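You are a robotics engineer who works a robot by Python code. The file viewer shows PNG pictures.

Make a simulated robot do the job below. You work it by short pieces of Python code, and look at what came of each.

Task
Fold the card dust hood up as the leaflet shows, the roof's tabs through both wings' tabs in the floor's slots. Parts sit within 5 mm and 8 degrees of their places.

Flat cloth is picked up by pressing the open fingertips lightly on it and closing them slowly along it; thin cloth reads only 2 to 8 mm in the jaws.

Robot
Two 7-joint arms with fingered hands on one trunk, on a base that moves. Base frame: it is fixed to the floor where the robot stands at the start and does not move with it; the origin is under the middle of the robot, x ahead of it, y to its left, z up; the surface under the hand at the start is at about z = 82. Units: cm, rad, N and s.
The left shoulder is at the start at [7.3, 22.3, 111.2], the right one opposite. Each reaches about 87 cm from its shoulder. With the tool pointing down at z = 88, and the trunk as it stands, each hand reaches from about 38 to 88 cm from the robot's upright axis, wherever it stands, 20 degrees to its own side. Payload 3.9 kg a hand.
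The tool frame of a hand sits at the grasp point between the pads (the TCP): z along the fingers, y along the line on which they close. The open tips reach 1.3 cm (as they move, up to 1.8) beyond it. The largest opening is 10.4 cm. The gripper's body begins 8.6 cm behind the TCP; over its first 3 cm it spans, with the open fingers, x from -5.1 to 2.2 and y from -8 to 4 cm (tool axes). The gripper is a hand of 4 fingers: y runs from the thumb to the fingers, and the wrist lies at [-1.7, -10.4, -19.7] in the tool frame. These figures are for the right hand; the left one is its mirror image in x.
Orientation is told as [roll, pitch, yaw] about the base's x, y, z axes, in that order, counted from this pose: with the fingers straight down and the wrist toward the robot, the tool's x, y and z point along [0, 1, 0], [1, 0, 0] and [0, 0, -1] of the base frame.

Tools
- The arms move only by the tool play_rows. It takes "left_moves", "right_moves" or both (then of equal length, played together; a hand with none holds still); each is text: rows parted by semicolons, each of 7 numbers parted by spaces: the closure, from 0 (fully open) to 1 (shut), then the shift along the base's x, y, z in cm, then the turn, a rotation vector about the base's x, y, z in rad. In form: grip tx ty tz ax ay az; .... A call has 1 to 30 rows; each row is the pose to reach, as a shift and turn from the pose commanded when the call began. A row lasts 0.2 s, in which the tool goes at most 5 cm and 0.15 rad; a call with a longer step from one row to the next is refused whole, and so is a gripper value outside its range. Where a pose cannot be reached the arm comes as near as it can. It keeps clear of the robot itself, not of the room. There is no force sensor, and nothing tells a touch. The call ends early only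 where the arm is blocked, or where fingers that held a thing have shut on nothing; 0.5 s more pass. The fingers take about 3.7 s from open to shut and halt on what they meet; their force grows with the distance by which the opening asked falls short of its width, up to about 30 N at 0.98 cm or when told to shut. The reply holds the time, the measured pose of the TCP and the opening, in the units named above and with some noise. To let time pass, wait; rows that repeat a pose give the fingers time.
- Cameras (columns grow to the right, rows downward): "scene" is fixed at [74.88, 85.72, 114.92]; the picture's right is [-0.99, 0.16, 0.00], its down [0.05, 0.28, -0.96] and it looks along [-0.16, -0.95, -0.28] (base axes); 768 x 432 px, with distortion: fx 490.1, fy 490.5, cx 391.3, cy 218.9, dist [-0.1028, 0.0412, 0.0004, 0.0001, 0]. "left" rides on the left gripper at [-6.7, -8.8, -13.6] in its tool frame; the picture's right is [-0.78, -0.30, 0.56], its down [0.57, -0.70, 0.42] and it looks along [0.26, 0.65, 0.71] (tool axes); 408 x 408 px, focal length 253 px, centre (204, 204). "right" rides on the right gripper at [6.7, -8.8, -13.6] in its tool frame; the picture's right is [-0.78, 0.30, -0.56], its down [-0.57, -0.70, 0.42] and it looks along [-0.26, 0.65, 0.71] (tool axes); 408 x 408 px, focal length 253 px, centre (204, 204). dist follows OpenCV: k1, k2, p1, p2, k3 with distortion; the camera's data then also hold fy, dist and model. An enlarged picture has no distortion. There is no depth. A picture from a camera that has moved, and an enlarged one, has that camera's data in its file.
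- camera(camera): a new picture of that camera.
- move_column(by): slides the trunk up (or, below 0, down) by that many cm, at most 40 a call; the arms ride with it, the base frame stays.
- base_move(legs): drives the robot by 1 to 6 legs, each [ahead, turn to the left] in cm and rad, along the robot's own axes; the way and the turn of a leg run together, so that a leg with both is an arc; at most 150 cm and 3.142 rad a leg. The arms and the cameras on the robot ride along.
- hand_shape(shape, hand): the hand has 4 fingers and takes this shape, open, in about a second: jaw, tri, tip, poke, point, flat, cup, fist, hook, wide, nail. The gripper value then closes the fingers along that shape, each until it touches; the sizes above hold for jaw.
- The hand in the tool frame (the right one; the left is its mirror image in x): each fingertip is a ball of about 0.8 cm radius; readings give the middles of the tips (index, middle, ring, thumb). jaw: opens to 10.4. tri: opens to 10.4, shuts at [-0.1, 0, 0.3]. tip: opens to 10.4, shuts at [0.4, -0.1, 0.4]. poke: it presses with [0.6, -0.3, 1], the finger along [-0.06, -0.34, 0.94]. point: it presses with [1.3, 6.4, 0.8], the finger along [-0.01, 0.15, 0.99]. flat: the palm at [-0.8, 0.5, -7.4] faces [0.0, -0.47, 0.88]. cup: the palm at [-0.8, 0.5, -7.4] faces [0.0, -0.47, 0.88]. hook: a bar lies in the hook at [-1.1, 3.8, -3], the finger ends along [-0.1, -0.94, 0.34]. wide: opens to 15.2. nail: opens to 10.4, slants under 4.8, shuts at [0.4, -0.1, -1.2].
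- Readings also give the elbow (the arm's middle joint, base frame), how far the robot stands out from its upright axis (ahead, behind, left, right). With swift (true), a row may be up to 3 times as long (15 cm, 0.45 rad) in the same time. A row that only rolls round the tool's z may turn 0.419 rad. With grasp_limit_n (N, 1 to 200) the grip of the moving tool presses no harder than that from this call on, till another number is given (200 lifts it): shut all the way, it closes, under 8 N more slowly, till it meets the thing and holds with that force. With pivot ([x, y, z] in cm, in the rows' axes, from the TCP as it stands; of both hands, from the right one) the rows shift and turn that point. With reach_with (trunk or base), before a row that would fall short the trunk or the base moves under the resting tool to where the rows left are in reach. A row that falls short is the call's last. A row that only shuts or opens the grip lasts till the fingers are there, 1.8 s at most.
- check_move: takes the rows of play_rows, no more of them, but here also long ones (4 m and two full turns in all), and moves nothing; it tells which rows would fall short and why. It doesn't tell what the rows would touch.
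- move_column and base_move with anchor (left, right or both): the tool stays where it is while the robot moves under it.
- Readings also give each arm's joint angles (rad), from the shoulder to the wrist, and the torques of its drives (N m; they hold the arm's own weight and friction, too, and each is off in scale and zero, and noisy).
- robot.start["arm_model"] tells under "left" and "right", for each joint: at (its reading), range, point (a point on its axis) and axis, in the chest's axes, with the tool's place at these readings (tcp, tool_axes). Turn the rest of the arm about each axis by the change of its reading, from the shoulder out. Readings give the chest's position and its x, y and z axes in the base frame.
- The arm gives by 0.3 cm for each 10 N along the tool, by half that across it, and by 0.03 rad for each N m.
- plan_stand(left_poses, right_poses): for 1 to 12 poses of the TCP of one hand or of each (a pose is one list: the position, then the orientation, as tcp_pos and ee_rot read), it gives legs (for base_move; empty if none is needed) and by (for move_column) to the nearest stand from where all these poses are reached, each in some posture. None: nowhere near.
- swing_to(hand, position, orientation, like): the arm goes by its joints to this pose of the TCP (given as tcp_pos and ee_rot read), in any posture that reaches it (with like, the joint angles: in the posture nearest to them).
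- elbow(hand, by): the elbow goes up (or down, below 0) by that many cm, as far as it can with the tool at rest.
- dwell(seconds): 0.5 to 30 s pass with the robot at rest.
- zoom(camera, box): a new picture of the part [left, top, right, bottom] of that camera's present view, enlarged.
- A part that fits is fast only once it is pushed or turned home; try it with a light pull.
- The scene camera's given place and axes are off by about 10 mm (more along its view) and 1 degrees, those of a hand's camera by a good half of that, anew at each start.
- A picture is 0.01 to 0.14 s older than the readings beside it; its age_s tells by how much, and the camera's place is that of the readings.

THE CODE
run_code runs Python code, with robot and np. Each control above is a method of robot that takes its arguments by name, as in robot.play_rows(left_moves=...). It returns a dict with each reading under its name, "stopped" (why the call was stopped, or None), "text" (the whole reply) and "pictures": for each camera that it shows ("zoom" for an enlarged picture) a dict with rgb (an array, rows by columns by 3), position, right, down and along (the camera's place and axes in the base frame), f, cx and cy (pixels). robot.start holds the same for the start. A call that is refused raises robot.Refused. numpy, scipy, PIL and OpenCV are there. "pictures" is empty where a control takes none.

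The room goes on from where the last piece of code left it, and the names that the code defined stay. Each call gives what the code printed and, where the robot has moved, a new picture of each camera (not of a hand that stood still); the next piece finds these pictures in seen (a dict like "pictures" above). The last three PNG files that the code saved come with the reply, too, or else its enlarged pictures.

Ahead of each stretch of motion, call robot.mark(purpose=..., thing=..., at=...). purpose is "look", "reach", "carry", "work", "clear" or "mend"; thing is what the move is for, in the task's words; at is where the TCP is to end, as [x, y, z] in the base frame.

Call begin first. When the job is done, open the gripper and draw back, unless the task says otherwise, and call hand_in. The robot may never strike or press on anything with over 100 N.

Request:
begin()

```text
The code runs in /workdir/runs/start0.
time_s: 0.0
left_tcp_pos: [47.3, 37.87, 109.27]
left_ee_rot: [0.0, 0.001, -0.001]
left_width: 10.37
left_shape: jaw
left_fingertips: [[-1.22, 5.92, 0.36], [1.11, 6.04, 0.43], [3.6, 6.02, 0.02], [0.0, -6.01, 0.07]]
left_joint angles: [0.166, 1.328, 0.464, 2.234, 1.358, -1.689, 0.581]
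left_joint torques: [9.01, 9.98, 6.42, 0.34, -1.05, 0.72, 0.24]
left_elbow: [12.53, 50.52, 106.24]
right_tcp_pos: [59.88, -12.77, 107.93]
right_ee_rot: [-0.001, 0.001, -0.002]
right_width: 10.38
right_shape: jaw
right_fingertips: [[1.16, 5.9, 0.26], [-1.11, 6.01, 0.4], [-3.55, 5.83, -0.02], [-0.01, -5.99, 0.14]]
right_joint angles: [1.316, 1.058, -0.716, 1.649, -1.983, 1.585, -2.377]
right_joint torques: [17.2, 6.96, 10.24, 0.02, -0.05, -0.57, 0.1]
right_elbow: [31.04, -40.47, 114.75]
trunk travel left (down, up): [-56.5, 37.5]
robot x, y, heading: [-0.11, 0.29, 0.0]
stands out: [67.6, 23.5, 58.0, 48.2]
chest position: [0.08, -0.05, 111.28]
chest axes: [[1.0, 0.0, -0.0002], [0.0, 1.0, -0.0001], [0.0002, 0.0001, 1.0]]
at 0 s; pictures: scene, right, left
```

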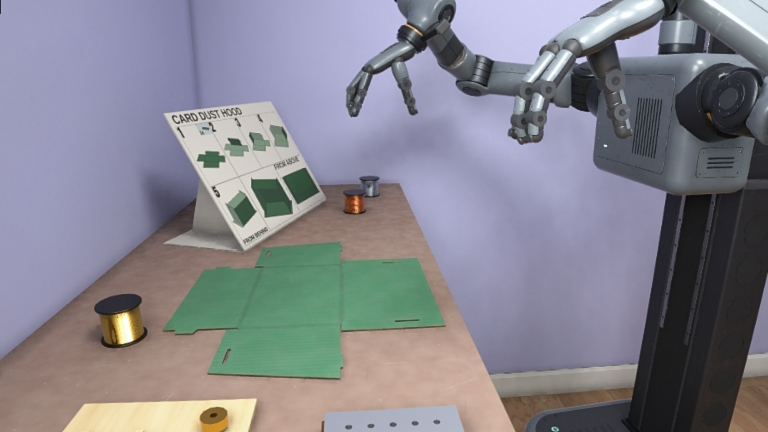

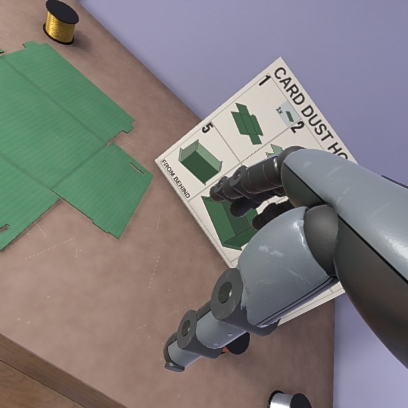

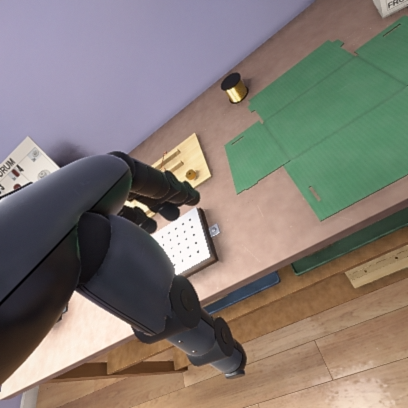

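```python
import cv2, json
from PIL import Image
def sv(p,name): Image.fromarray(p['rgb']).save(name)
z=robot.zoom(camera='scene',box=[155,90,335,255]); p=z['pictures']['zoom']; print(p['rgb'].shape); sv(p,'z1.png')
z=robot.zoom(camera='scene',box=[150,225,460,395]); p=z['pictures']['zoom']; sv(p,'z2.png')
z=robot.zoom(camera='right',box=[150,50,350,250]); p=z['pictures']['zoom']; sv(p,'z3.png')
print({k:v for k,v in p.items() if k!='rgb'})
print(robot.start.keys()); print(robot.start['arm_model'])
```

```text
(435, 768, 3)
{'position': array([ 50.88,  -6.09, 121.7 ]), 'right': array([ 0.2978, -0.7745,  0.5581]), 'down': array([-0.7002, -0.5746, -0.4238]), 'along': array([ 0.6489, -0.2645, -0.7134]), 'f': 516.2, 'cx': 110.2, 'cy': 314.2, 'age_s': 0.037}
dict_keys(['stopped', 'text', 'time_s', 'left_tcp_pos', 'left_ee_rot', 'left_width', 'left_shape', 'left_fingertips', 'left_joint angles', 'left_joint torques', 'left_elbow', 'right_tcp_pos', 'right_ee_rot', 'right_width', 'right_shape', 'right_fingertips', 'right_joint angles', 'right_joint torques', 'right_elbow', 'trunk travel left (down, up)', 'robot x, y, heading', 'stands out', 'chest position', 'chest axes', 'pictures', 'arm_model'])
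{'left': {'at': [0.16633, 1.3275, 0.46408, 2.2342, 1.35717, -1.68896, 0.5805], 'range': [[-1.15192, 2.96706], [-0.40143, 2.56563], [-2.56563, 2.56563], [0.03491, 2.51327], [-2.86234, 2.86234], [-2.00713, 2.00713], [-3.00197, 3.00197]], 'point': [[6.98, 15.35, 0.01], [7.32, 22.29, 0.04], [8.06, 30.69, -1.99], [12.24, 50.49, -5.03], [20.4, 46.94, 1.95], [36.81, 39.47, 17.74], [40.13, 39.47, 13.35]], 'axis': [[0.0001, -0.9553, -0.2956], [0.9862, -0.0489, 0.1583], [-0.0856, -0.9685, 0.234], [0.5682, -0.2404, -0.787], [-0.5921, 0.5447, -0.5939], [-0.4379, -0.8362, -0.3302], [-0.602, -0.0001, 0.7985]], 'slides': [False, False, False, False, False, False, False], 'tcp': [47.26, 37.79, -1.91], 'tool_axes': [[-0.0001, 1.0, 0.0001], [1.0, 0.0001, 0.0002], [0.0002, 0.0001, -1.0]]}, 'right': {'at': [1.31668, 1.0568, -0.71524, 1.64934, -1.98287, 1.58424, -2.37784], 'range': [[-1.15192, 2.96706], [-0.40143, 2.56563], [-2.56563, 2.56563], [0.03491, 2.51327], [-2.86234, 2.86234], [-2.00713, 2.00713], [-3.00197, 3.00197]], 'point': [[6.98, -15.36, 0.01], [8.97, -21.86, 1.48], [15.07, -28.02, 1.72], [31.18, -40.49, 3.63], [39.62, -34.91, 8.68], [49.39, -14.43, 16.45], [52.7, -14.43, 12.05]], 'axis': [[-0.0001, -0.9554, 0.2954], [-0.2513, -0.286, -0.9247], [0.7036, -0.71, 0.0284], [-0.337, -0.2983, 0.893], [0.5685, 0.6917, 0.4455], [-0.5528, 0.7222, -0.4158], [0.6017, 0.0006, -0.7987]], 'slides': [False, False, False, False, False, False, False], 'tcp': [59.83, -12.74, -3.21], 'tool_axes': [[-0.0005, 1.0, 0.0004], [1.0, 0.0005, -0.0002], [-0.0002, 0.0004, -1.0]]}}
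at 0 s; pictures: z1.png, z2.png, z3.png
```

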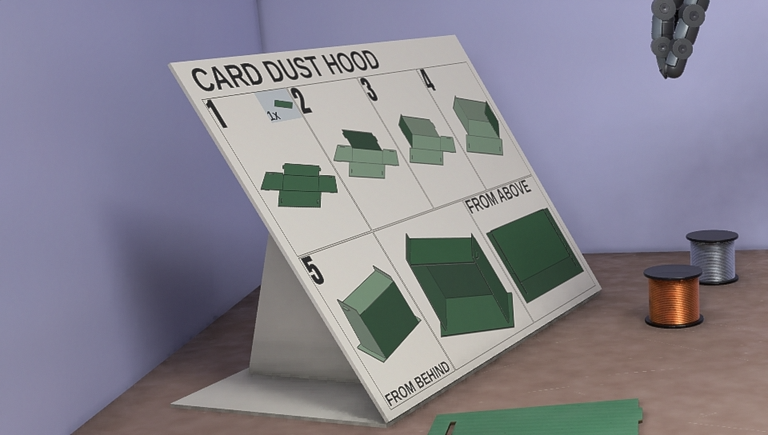

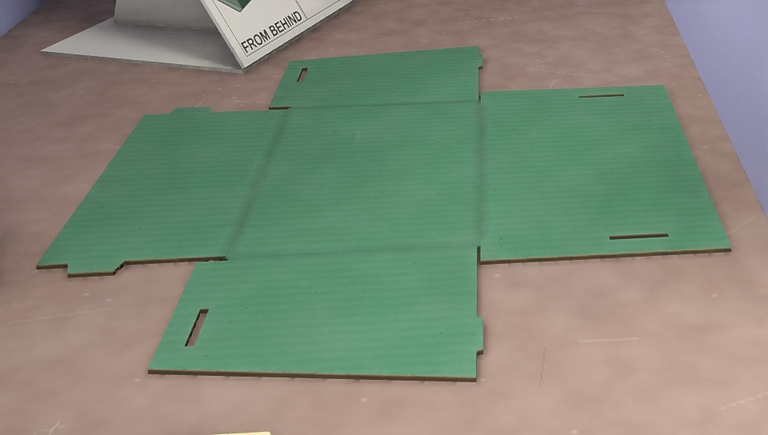

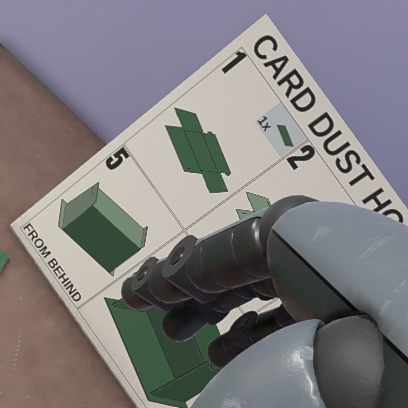

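```python
def zoom(cam,box,name=None):
    z=robot.zoom(camera=cam,box=[int(b) for b in box]); p=z['pictures']['zoom']
    if name: sv(p,name)
    return p
a=zoom('scene',[185,112,305,180],'z1.png')
b=zoom('scene',[205,160,330,235],'z2.png')
print(a['rgb'].shape,b['rgb'].shape, a['f'],b['f'])
def big(p,name,s=2,crop=None):
    im=p['rgb']
    if crop: im=im[crop[1]:crop[3],crop[0]:crop[2]]
    Image.fromarray(cv2.resize(im,None,fx=s,fy=s,interpolation=cv2.INTER_CUBIC)).save(name)
big(a,'z1.png');big(b,'z2.png')
c=zoom('right',[170,128,235,193]); big(c,'z3.png')
```

```text
(435, 768, 3) (435, 768, 3) 3027.4 2800.0
at 0 s; pictures: z1.png, z2.png, z3.png
```

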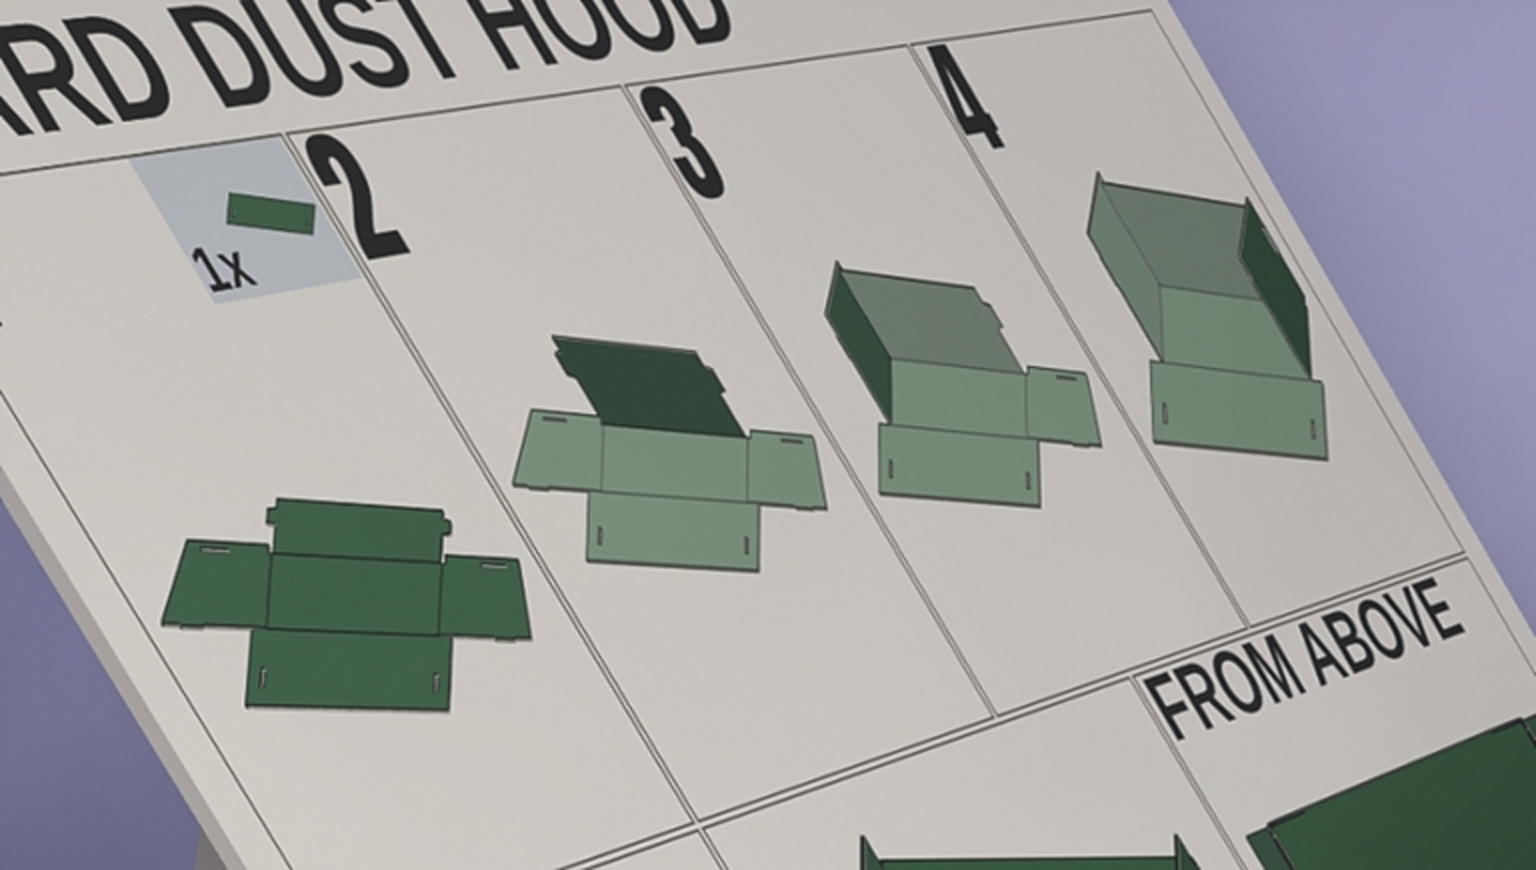

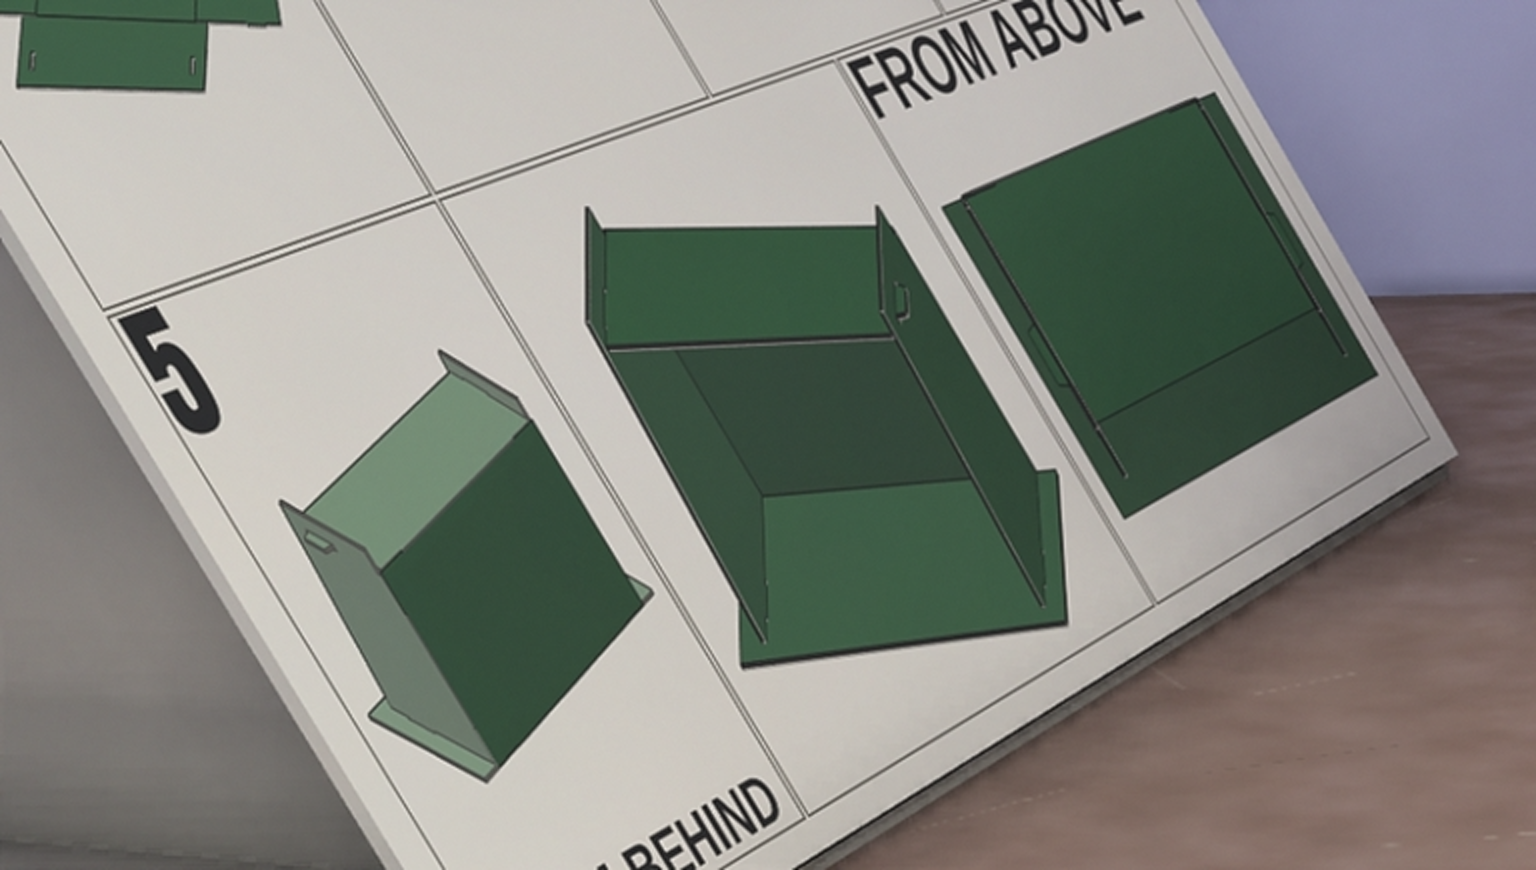

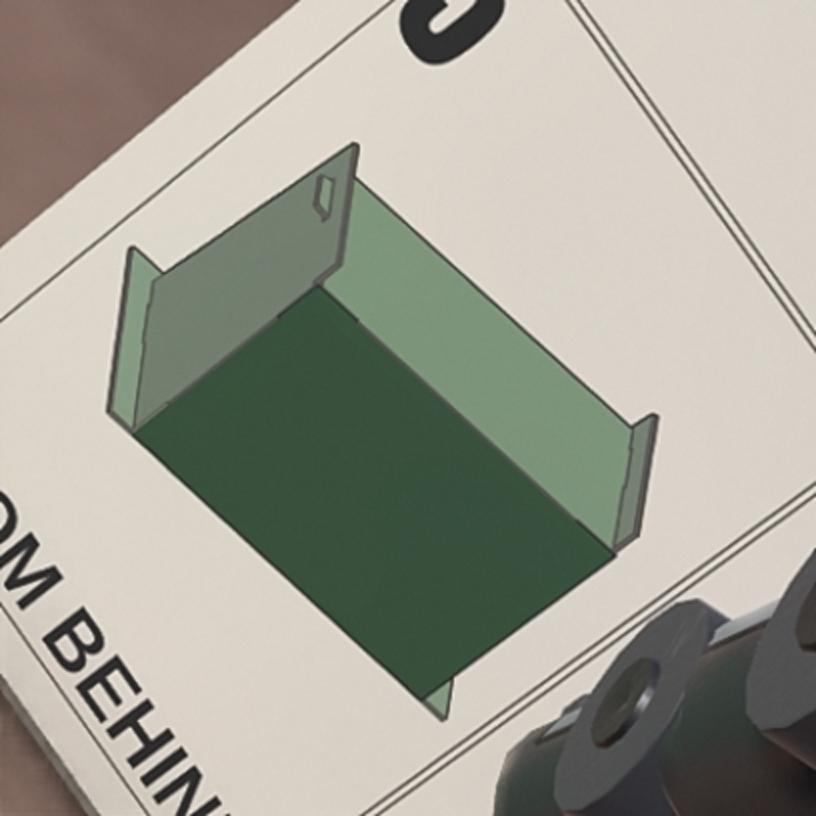

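```python
A=zoom('scene',[155,255,283,345]); big(A,'z1.png')
B=zoom('scene',[200,310,360,390]); big(B,'z2.png')
C=zoom('scene',[245,230,373,302]); big(C,'z3.png')
for p in (A,B,C): print({k:v for k,v in p.items() if k!='rgb'})
print({k:v for k,v in robot.start['pictures']['scene'].items() if k!='rgb'})
```

```text
{'position': array([ 74.88,  85.72, 114.92]), 'right': array([-0.9868,  0.1621,  0.    ]), 'down': array([ 0.0455,  0.277 , -0.9598]), 'along': array([-0.1556, -0.9471, -0.2807]), 'f': 2284.7, 'cx': 1204.5, 'cy': -169.1, 'age_s': 0.014}
{'position': array([ 74.88,  85.72, 114.92]), 'right': array([-0.9868,  0.1621,  0.    ]), 'down': array([ 0.0455,  0.277 , -0.9598]), 'along': array([-0.1556, -0.9471, -0.2807]), 'f': 2280.9, 'cx': 914.1, 'cy': -403.5, 'age_s': 0.014}
{'position': array([ 74.88,  85.72, 114.92]), 'right': array([-0.9868,  0.1621,  0.    ]), 'down': array([ 0.0455,  0.277 , -0.9598]), 'along': array([-0.1556, -0.9471, -0.2807]), 'f': 2901.8, 'cx': 876.3, 'cy': -64.0, 'age_s': 0.014}
{'position': array([ 74.88,  85.72, 114.92]), 'right': array([-0.9868,  0.1621,  0.    ]), 'down': array([ 0.0455,  0.277 , -0.9598]), 'along': array([-0.1556, -0.9471, -0.2807]), 'f': 490.1, 'cx': 391.3, 'cy': 218.9, 'fy': 490.5, 'dist': array([-1.028e-01,  4.120e-02,  4.000e-04,  1.000e-04,  0.000e+00]), 'model': 'radial', 'age_s': 0.014}
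at 0 s; pictures: z1.png, z2.png, z3.png
```

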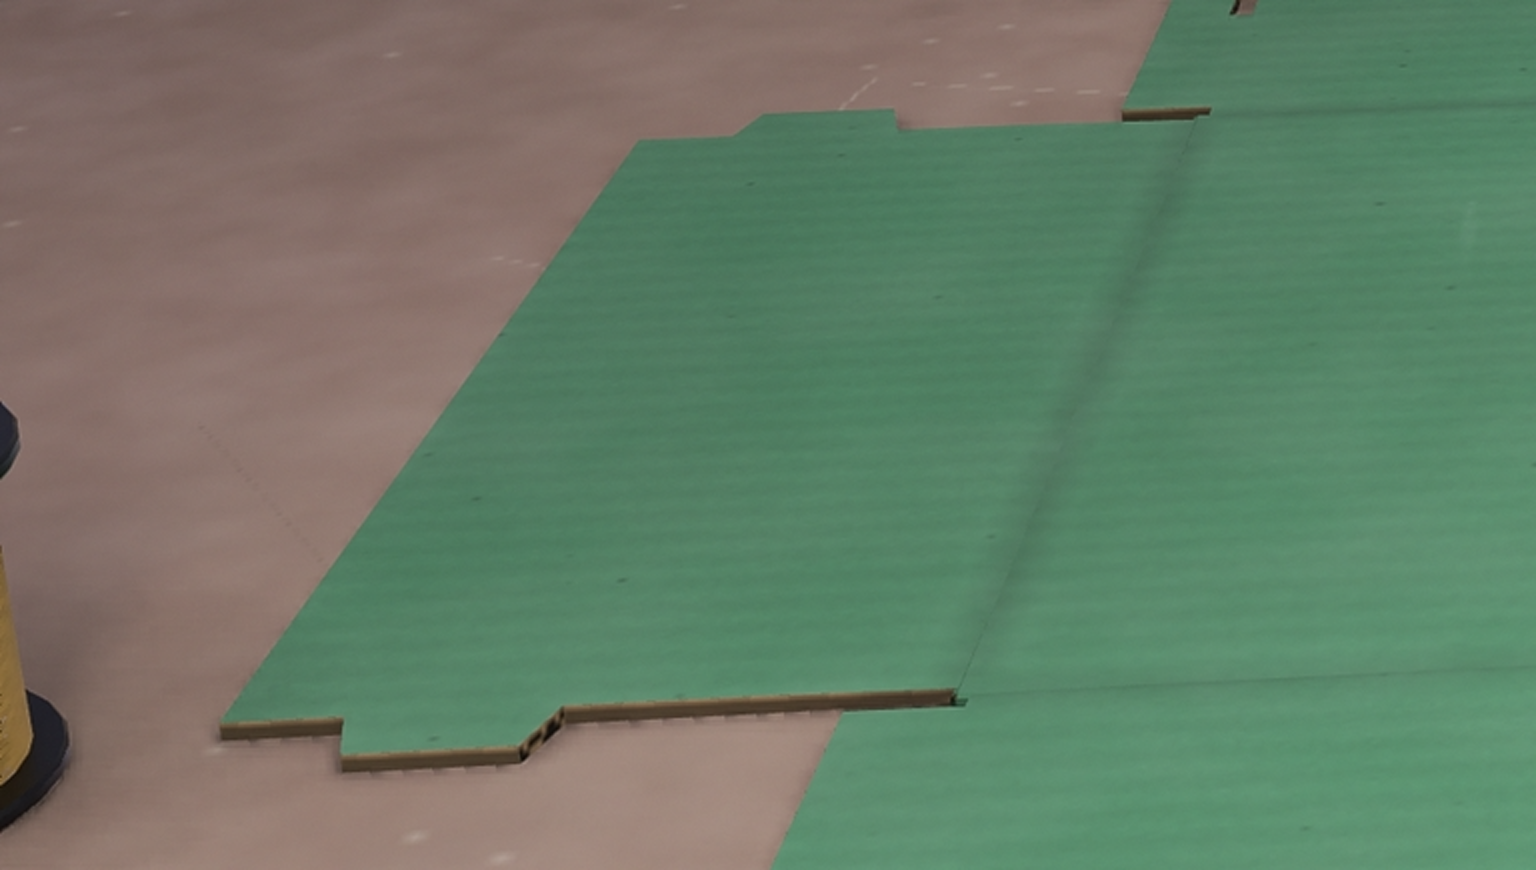

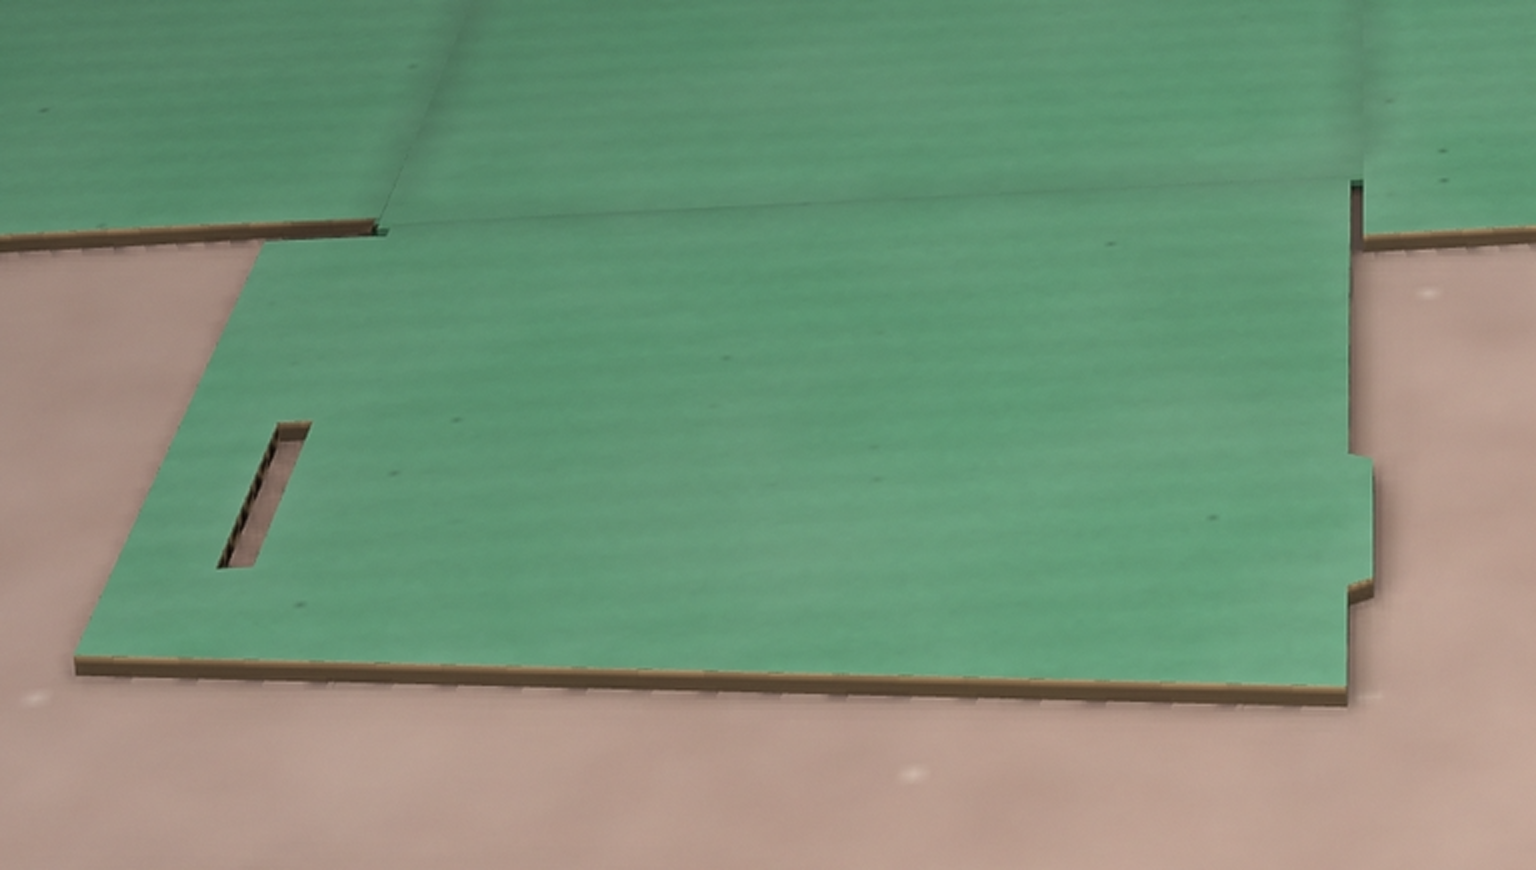

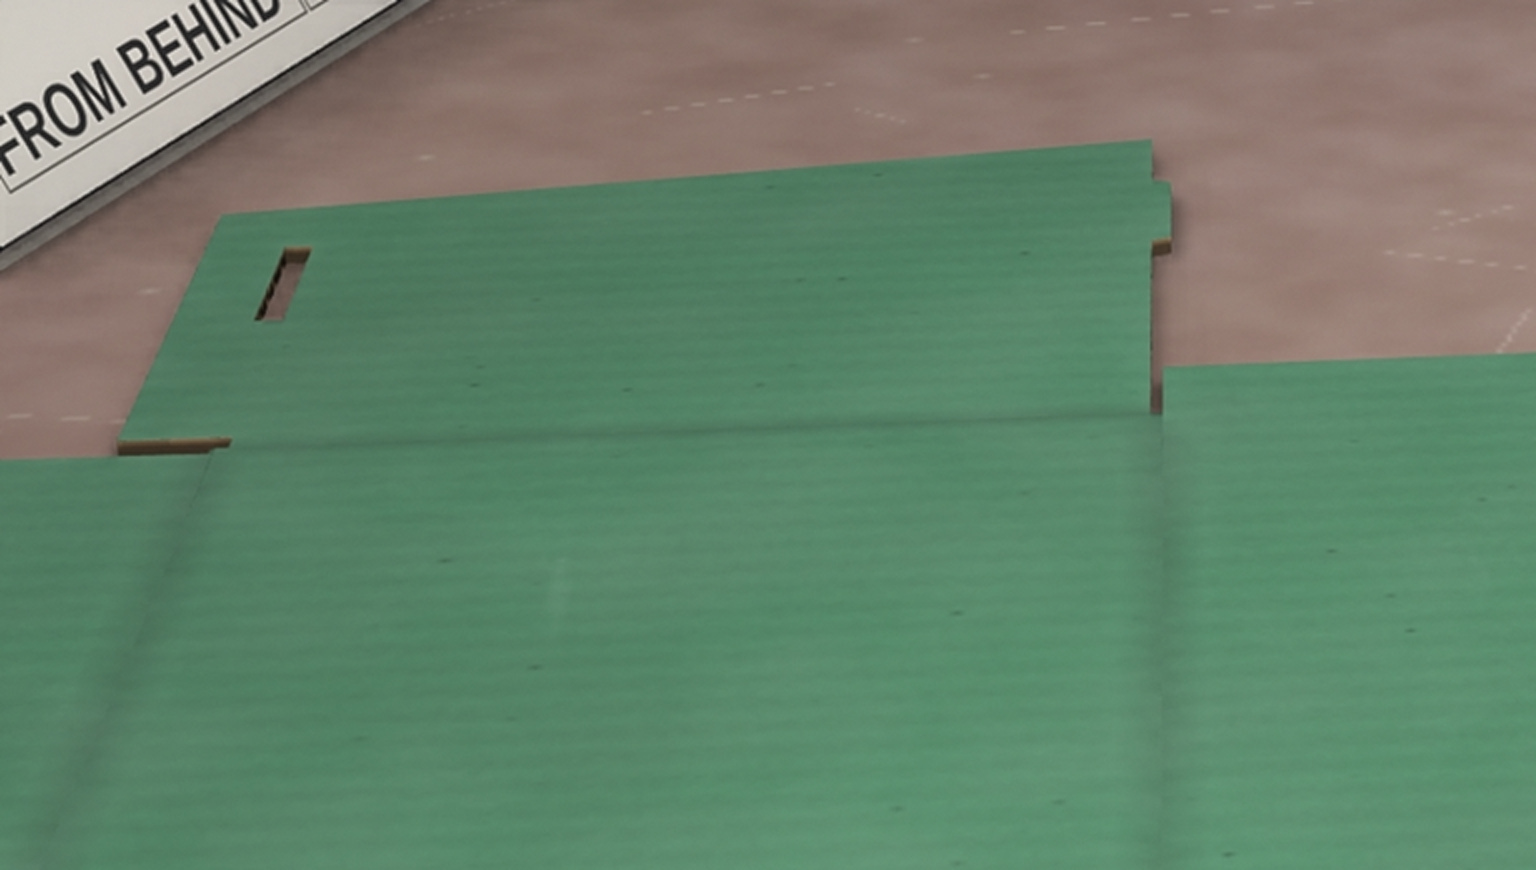

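```python
D=zoom('scene',[325,250,453,340]); big(D,'z1.png')
E=zoom('left',[208,20,408,220]); big(E,'z2.png',3)
F=zoom('right',[0,30,220,250]); big(F,'z3.png',3)
for p in (D,E,F): print({k:v for k,v in p.items() if k!='rgb'})
```

```text
{'position': array([ 74.88,  85.72, 114.92]), 'right': array([-0.9868,  0.1621,  0.    ]), 'down': array([ 0.0455,  0.277 , -0.9598]), 'along': array([-0.1556, -0.9471, -0.2807]), 'f': 2345.8, 'cx': 394.9, 'cy': -148.7, 'age_s': 0.014}
{'position': array([ 38.47,  31.04, 123.03]), 'right': array([-0.2937, -0.777 , -0.5568]), 'down': array([-0.7034,  0.5702, -0.4245]), 'along': array([ 0.6474,  0.267 , -0.7139]), 'f': 516.2, 'cx': -8.2, 'cy': 375.4, 'age_s': 0.049}
{'position': array([ 50.88,  -6.09, 121.7 ]), 'right': array([ 0.2978, -0.7745,  0.5581]), 'down': array([-0.7002, -0.5746, -0.4238]), 'along': array([ 0.6489, -0.2645, -0.7134]), 'f': 469.3, 'cx': 378.3, 'cy': 322.7, 'age_s': 0.037}
at 0 s; pictures: z1.png, z2.png, z3.png
```

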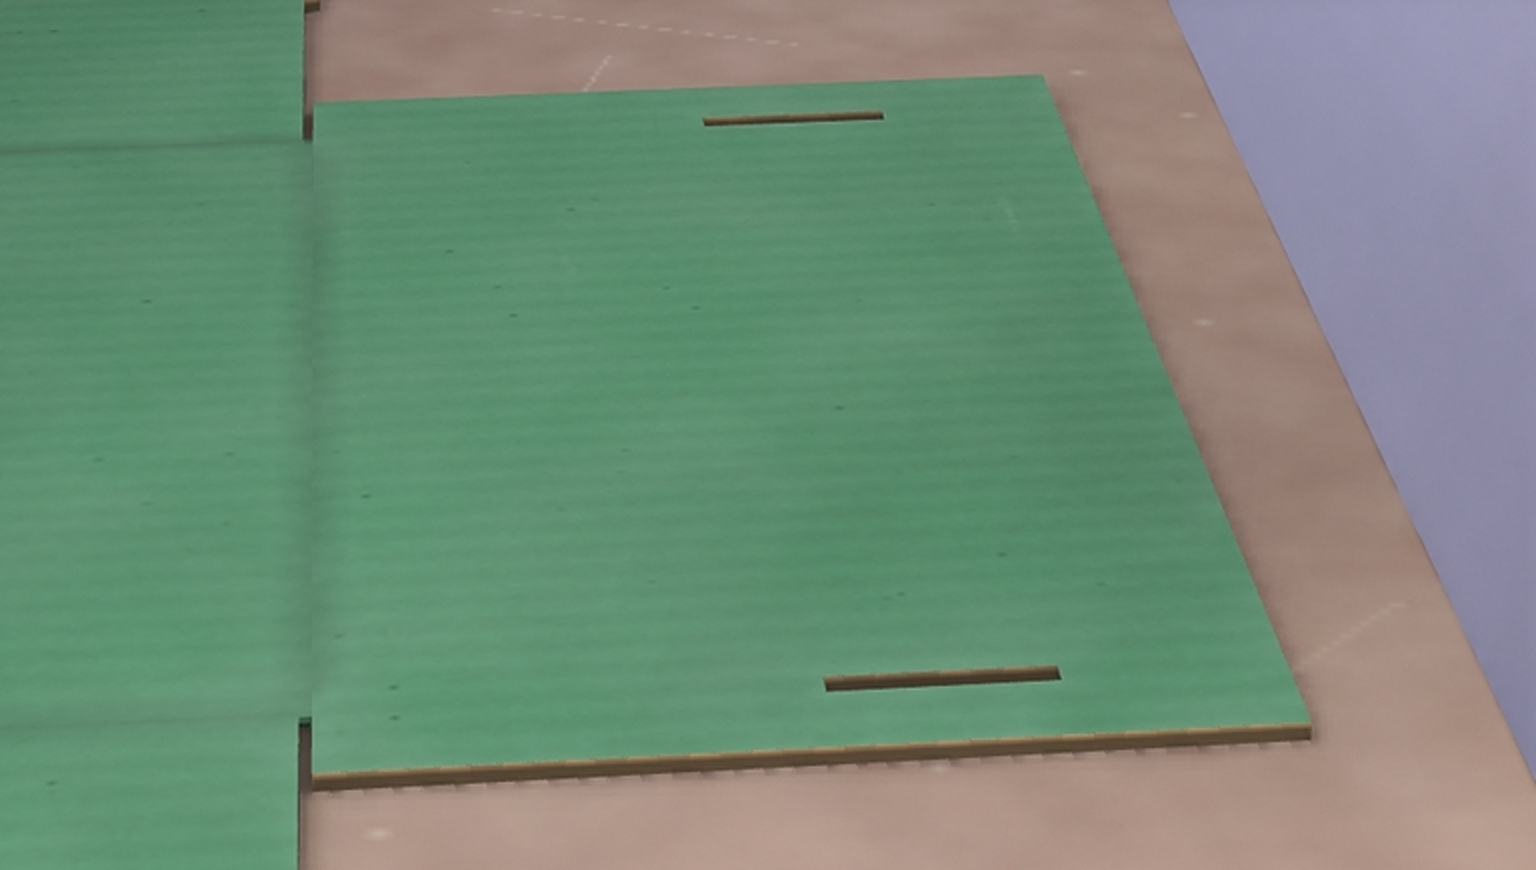

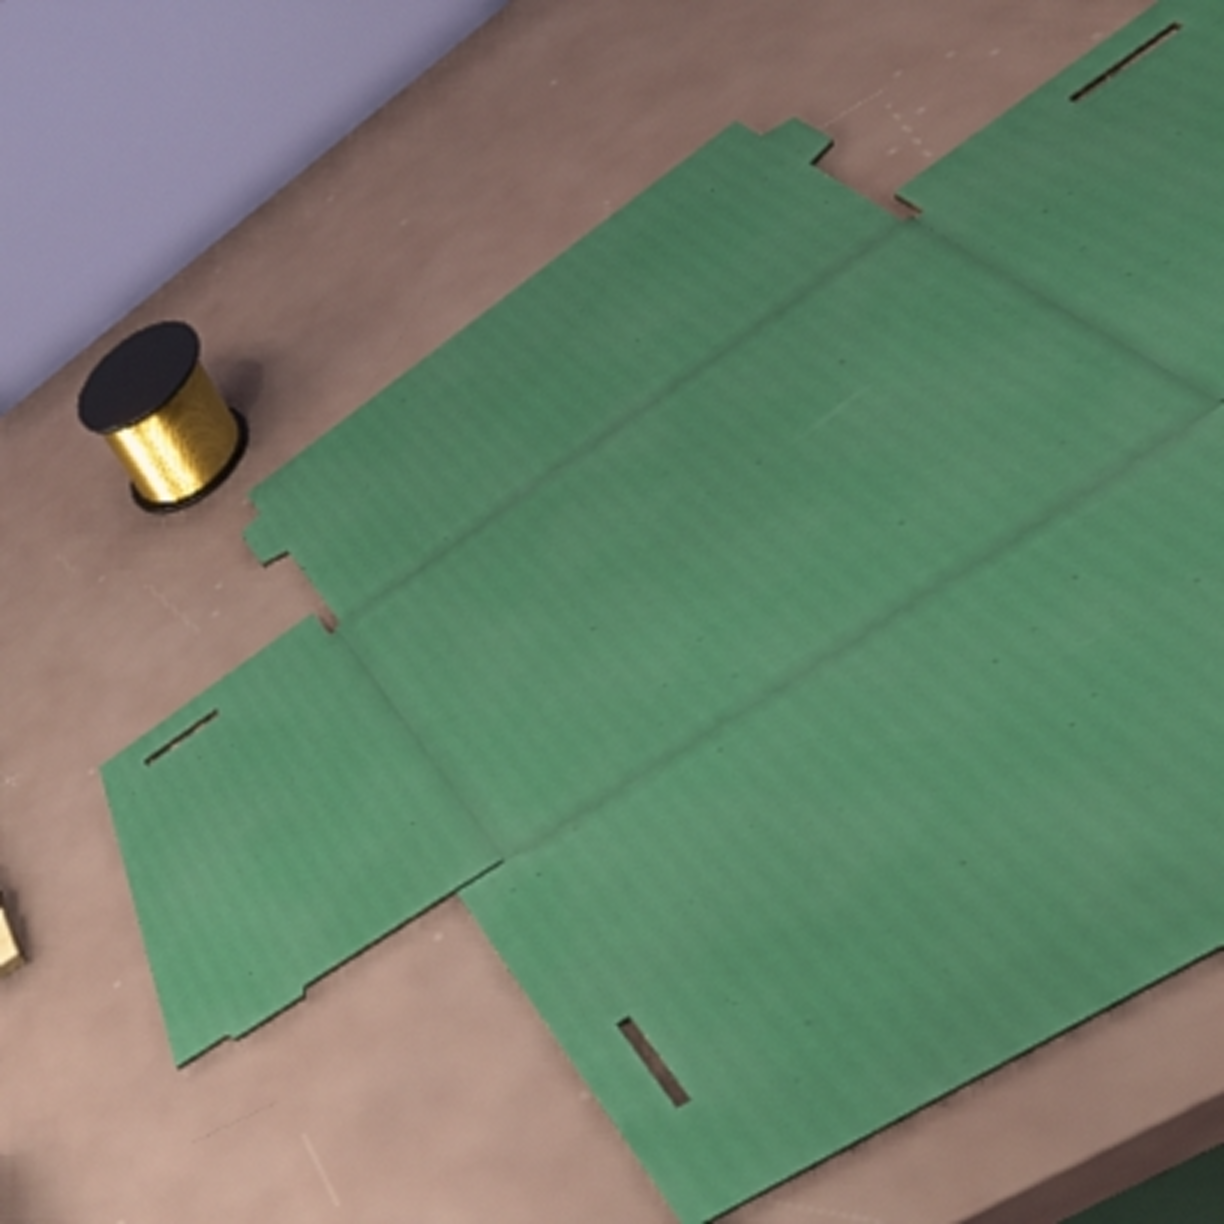

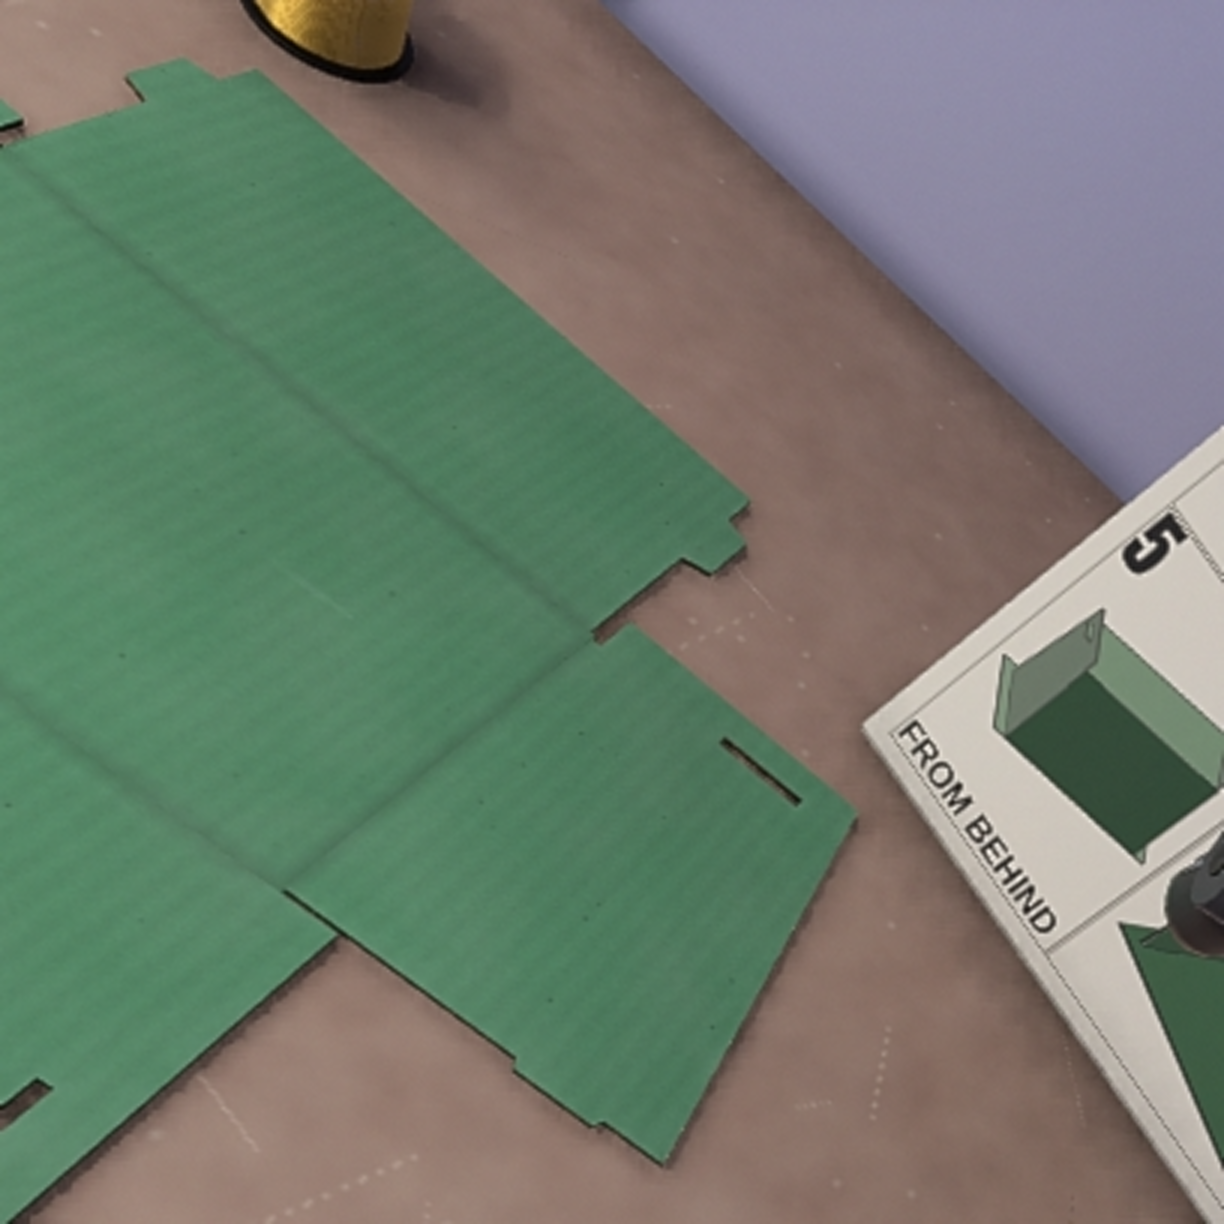

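```python
from scipy.spatial.transform import Rotation as Rot
from scipy.optimize import least_squares
np.set_printoptions(precision=2,suppress=True,linewidth=160)
obs=[]
def add(cam,p,s,d):
    for k,(u,v) in d.items(): obs.append((cam,p,k,(u+.5)/s-.5,(v+.5)/s-.5))
add('scene',A,2,dict(roofL=(221,724),roofR=(638,141),tLbf=(343,717),tLtf=(342,756),tLtn=(521,747),tLbn=(564,707),tRbf=(735,135),tRtf=(766,114),tRtn=(894,109),tRbn=(897,130),rhL=(958,688),rhR=(1195,120),wRif=(1122,110),wLif=(841,712)))
add('scene',B,2,dict(wLof=(75,657),wLon=(1347,688),wLif=(263,240),sL1=(279,422),sL2=(312,421),sL3=(254,567),sL4=(217,569),wLt1=(1349,454),wLt2=(1373,460),wLt3=(1373,579),wLt4=(1348,587),wLhn=(1351,180),fLh=(1364,235),wLhf=(388,228)))
add('scene',C,2,dict(wRof=(221,214),wRon=(1152,140),wRif=(118,440),sR4=(285,248),sR3=(312,247),sR2=(283,320),sR1=(255,321),wRt4=(1153,180),wRt3=(1171,183),wRt2=(1171,238),wRt1=(1152,241),fRh=(1164,367),wRhn=(1151,413),wRhf=(228,447)))
add('scene',D,2,dict(fRh=(314,103),fRn=(1043,74),fLn=(1311,724),fLh=(312,775),fsL1=(823,678),fsL2=(1057,666),fsL3=(1062,679),fsL4=(826,692),fsR4=(702,118),fsR3=(882,111),fsR2=(884,119),fsR1=(704,126)))
add('left',E,3,dict(roofL=(250,494),roofR=(737,121),tRbf=(760,135),tRtf=(795,117),tRtn=(833,140),tRbn=(811,162),wRif=(895,196),wLif=(316,614),wLof=(100,768),wLon=(178,1066),fLh=(458,894),fsL4=(617,1022),fsL1=(629,1016),fsL2=(690,1101),fsL3=(677,1108),tLtf=(243,536),tLtn=(264,563),tLbn=(289,551)))
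add('right',F,3,dict(roofL=(257,69),roofR=(750,502),tRbf=(729,517),tRtf=(746,546),tRtn=(709,573),tRbn=(682,558),wRif=(632,625),wRof=(857,818),wRon=(664,1162),fRh=(336,935),tLtf=(185,59),tLtn=(126,77),tLbn=(145,100),wRt1=(515,1056),wRt2=(513,1069),wRt3=(592,1126),wRt4=(604,1122)))
CAL={c:np.zeros(6) for c in ('scene','left','right')}
def campose(cam,p,cal=None):
    c=(cal or CAL)[cam]
    R=np.array([p['right'],p['down'],p['along']],float).T
    return np.array(p['position'])+R@c[:3], R@Rot.from_rotvec(c[3:]).as_matrix()
def proj(cam,p,X,cal=None):
    o,R=campose(cam,p,cal); q=(np.asarray(X,float)-o)@R
    x=q[...,0]/q[...,2]; y=q[...,1]/q[...,2]
    if 'dist' in p:
        k1,k2,p1,p2,k3=p['dist']; r2=x*x+y*y; d=1+k1*r2+k2*r2*r2
        x,y=x*d+2*p1*x*y+p2*(r2+2*x*x), y*d+p1*(r2+2*y*y)+2*p2*x*y
    return np.stack([p['f']*x+p['cx']-.5,p.get('fy',p['f'])*y+p['cy']-.5],-1)
def ray(cam,p,u,v,cal=None):
    o,R=campose(cam,p,cal); d=R@np.array([(u+.5-p['cx'])/p['f'],(v+.5-p['cy'])/p['f'],1]); return o,d/np.linalg.norm(d)
def onz(cam,p,u,v,z):
    o,d=ray(cam,p,u,v); return o+d*(z-o[2])/d[2]
names=sorted({o[2] for o in obs})
X0={}
for c,p,k,u,v in obs: X0.setdefault(k,[]).append((c,onz(c,p,u,v,82.3)))
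for k in ('roofL','roofR','wRif','wLon','wRon'): print(k,X0[k])
def unpack(x):
    cal={c:x[6*i:6*i+6] for i,c in enumerate(('scene','left','right'))}
    return cal,x[18],{k:np.r_[x[19+2*i:21+2*i],x[18]] for i,k in enumerate(names)}
def res(x):
    cal,z,P=unpack(x); r=[]
    for c,p,k,u,v in obs: r+=list((proj(c,p,P[k],cal)-[u,v])/(1.0 if c=='scene' else .6))
    r+=list(cal['scene']/[.8,.8,1.3,.012,.012,.012])
    for c in('left','right'): r+=list(cal[c]/[.4,.4,.6,.007,.007,.007])
    r.append((z-82.3)/1)
    return np.array(r)
x0=np.r_[np.zeros(18),82.3,np.concatenate([X0[k][0][1][:2] for k in names])]
s=least_squares(res,x0); cal,z,P=unpack(s.x); print(cal,z,np.sqrt(np.mean(s.fun**2)))
cov=np.linalg.inv(s.jac.T@s.jac); print(np.sqrt(np.diag(cov))[18:23])
for k in names: print(k,P[k])
CAL=cal
```

```text
roofL [('scene', array([96.07, 23.56, 82.3 ])), ('left', array([94.64, 24.44, 82.3 ])), ('right', array([96.23, 23.06, 82.3 ]))]
roofR [('scene', array([94.68,  1.85, 82.3 ])), ('left', array([93.3,  3.3, 82.3])), ('right', array([94.27,  1.35, 82.3 ]))]
wRif [('scene', array([85.9 ,  1.72, 82.3 ])), ('scene', array([85.91,  1.66, 82.3 ])), ('left', array([84.63,  3.35, 82.3 ])), ('right', array([85.59,  1.29, 82.3 ]))]
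wLon [('scene', array([72.87, 37.87, 82.3 ])), ('left', array([72.09, 38.6 , 82.3 ]))]
wRon [('scene', array([69.72, -9.71, 82.3 ])), ('right', array([69.49, -9.59, 82.3 ]))]
{'scene': array([-0.08,  0.75, -0.38, -0.  ,  0.  ,  0.  ]), 'left': array([ 0.14, -0.39, -0.72,  0.  ,  0.  ,  0.  ]), 'right': array([-0.29, -0.14, -0.24, -0.  ,  0.  , -0.01])} 81.52438241606147 0.48599076516566914
[0.49 0.42 0.33 0.35 0.32]
fLh [71.96 27.27 81.52]
fLn [57.84 28.29 81.52]
fRh [70.1   1.35 81.52]
fRn [55.95  2.3  81.52]
fsL1 [64.44 25.74 81.52]
fsL2 [61.02 26.   81.52]
fsL3 [61.04 26.39 81.52]
fsL4 [64.47 26.13 81.52]
fsR1 [62.89  3.86 81.52]
fsR2 [59.45  4.11 81.52]
fsR3 [59.41  3.69 81.52]
fsR4 [62.86  3.45 81.52]
rhL [85.99 24.27 81.52]
rhR [84.45  2.42 81.52]
roofL [96.24 23.5  81.52]
roofR [94.72  1.63 81.52]
sL1 [86.58 29.75 81.52]
sL2 [86.15 29.8  81.52]
sL3 [86.37 33.23 81.52]
sL4 [86.82 33.19 81.52]
sR1 [84.23 -3.25 81.52]
sR2 [83.8  -3.22 81.52]
sR3 [83.57 -6.63 81.52]
sR4 [84.01 -6.65 81.52]
tLbf [94.57 23.61 81.52]
tLbn [91.5  23.89 81.52]
tLtf [94.31 24.74 81.52]
tLtn [91.88 24.89 81.52]
tRbf [93.01  1.74 81.52]
tRbn [89.99  1.9  81.52]
tRtf [92.59  0.64 81.52]
tRtn [90.19  0.87 81.52]
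wLhf [85.83 24.61 81.52]
wLhn [72.03 25.6  81.52]
wLif [87.55 24.69 81.52]
wLof [88.22 34.87 81.52]
wLon [72.93 38.18 81.52]
wLt1 [72.56 33.   81.52]
wLt2 [72.26 33.2  81.52]
wLt3 [72.45 35.93 81.52]
wLt4 [72.77 36.05 81.52]
wRhf [84.22  2.17 81.52]
wRhn [70.44  3.23 81.52]
wRif [85.88  1.61 81.52]
wRof [85.16 -8.58 81.52]
wRon [69.56 -9.61 81.52]
wRt1 [69.9  -4.42 81.52]
wRt2 [69.56 -4.58 81.52]
wRt3 [69.37 -7.31 81.52]
wRt4 [69.67 -7.52 81.52]
at 0 s; pictures: none, as the robot has not moved
```

```python
G=zoom('scene',[480,20,680,150]); big(G,'z1.png')
H=zoom('scene',[0,0,768,432]); big(H,'z2.png')
I=zoom('left',[0,0,408,408]); big(I,'z3.png',3)
O=(P['fLh']+P['fRh'])/2
dv=(P['fLh']-P['fRh'])+(P['fLn']-P['fRn'])+(P['roofL']-P['roofR'])+(P['wLon']-P['wRon'])+(P['wLof']-P['wRof']); dv/=np.linalg.norm(dv); du=np.array([dv[1],-dv[0],0])
print(O,du,np.arctan2(du[1],du[0]))
for k in names: print(k,np.round([(P[k]-O)@du,(P[k]-O)@dv],2),end='; ')
```

```text
[71.03 14.31 81.52] [ 1.   -0.07  0.  ] -0.07073732437290436
fLh [ 0.01 12.99]; fLn [-14.15  13.02]; fRh [ -0.01 -12.99]; fRn [-14.2  -13.04]; fsL1 [-7.38 10.94]; fsL2 [-10.81  10.95]; fsL3 [-10.82  11.35]; fsL4 [-7.38 11.33]; fsR1 [ -7.38 -10.99]; fsR2 [-10.83 -10.99]; fsR3 [-10.84 -11.41]; fsR4 [ -7.38 -11.41]; rhL [14.22 11.  ]; rhR [ 14.23 -10.91]; roofL [24.5  10.95]; roofR [ 24.53 -10.97]; sL1 [14.42 16.5 ]; sL2 [13.99 16.52]; sL3 [13.96 19.96]; sL4 [14.42 19.96]; sR1 [ 14.41 -16.58]; sR2 [ 13.97 -16.58]; sR3 [ 13.99 -19.99]; sR4 [ 14.43 -19.99]; tLbf [22.83 10.94]; tLbn [19.74 11.01]; tLtf [22.48 12.06]; tLtn [20.05 12.03]; tRbf [ 22.81 -10.98]; tRbn [ 19.79 -11.04]; tRtf [ 22.47 -12.11]; tRtn [ 20.07 -12.05]; wLhf [14.04 11.32]; wLhn [ 0.2  11.34]; wLif [15.75 11.52]; wLof [15.69 21.73]; wLon [ 0.21 23.95]; wLt1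 [ 0.2  18.75]; wLt2 [-0.11 18.93]; wLt3 [-0.11 21.67]; wLt4 [ 0.2  21.82]; wRhf [ 14.02 -11.17]; wRhn [  0.19 -11.09]; wRif [ 15.71 -11.61]; wRof [ 15.71 -21.83]; wRon [  0.23 -23.96]; wRt1 [  0.2  -18.76]; wRt2 [ -0.13 -18.94]; wRt3 [ -0.12 -21.68]; wRt4 [  0.19 -21.87];
at 0 s; pictures: z1.png, z2.png, z3.png
```

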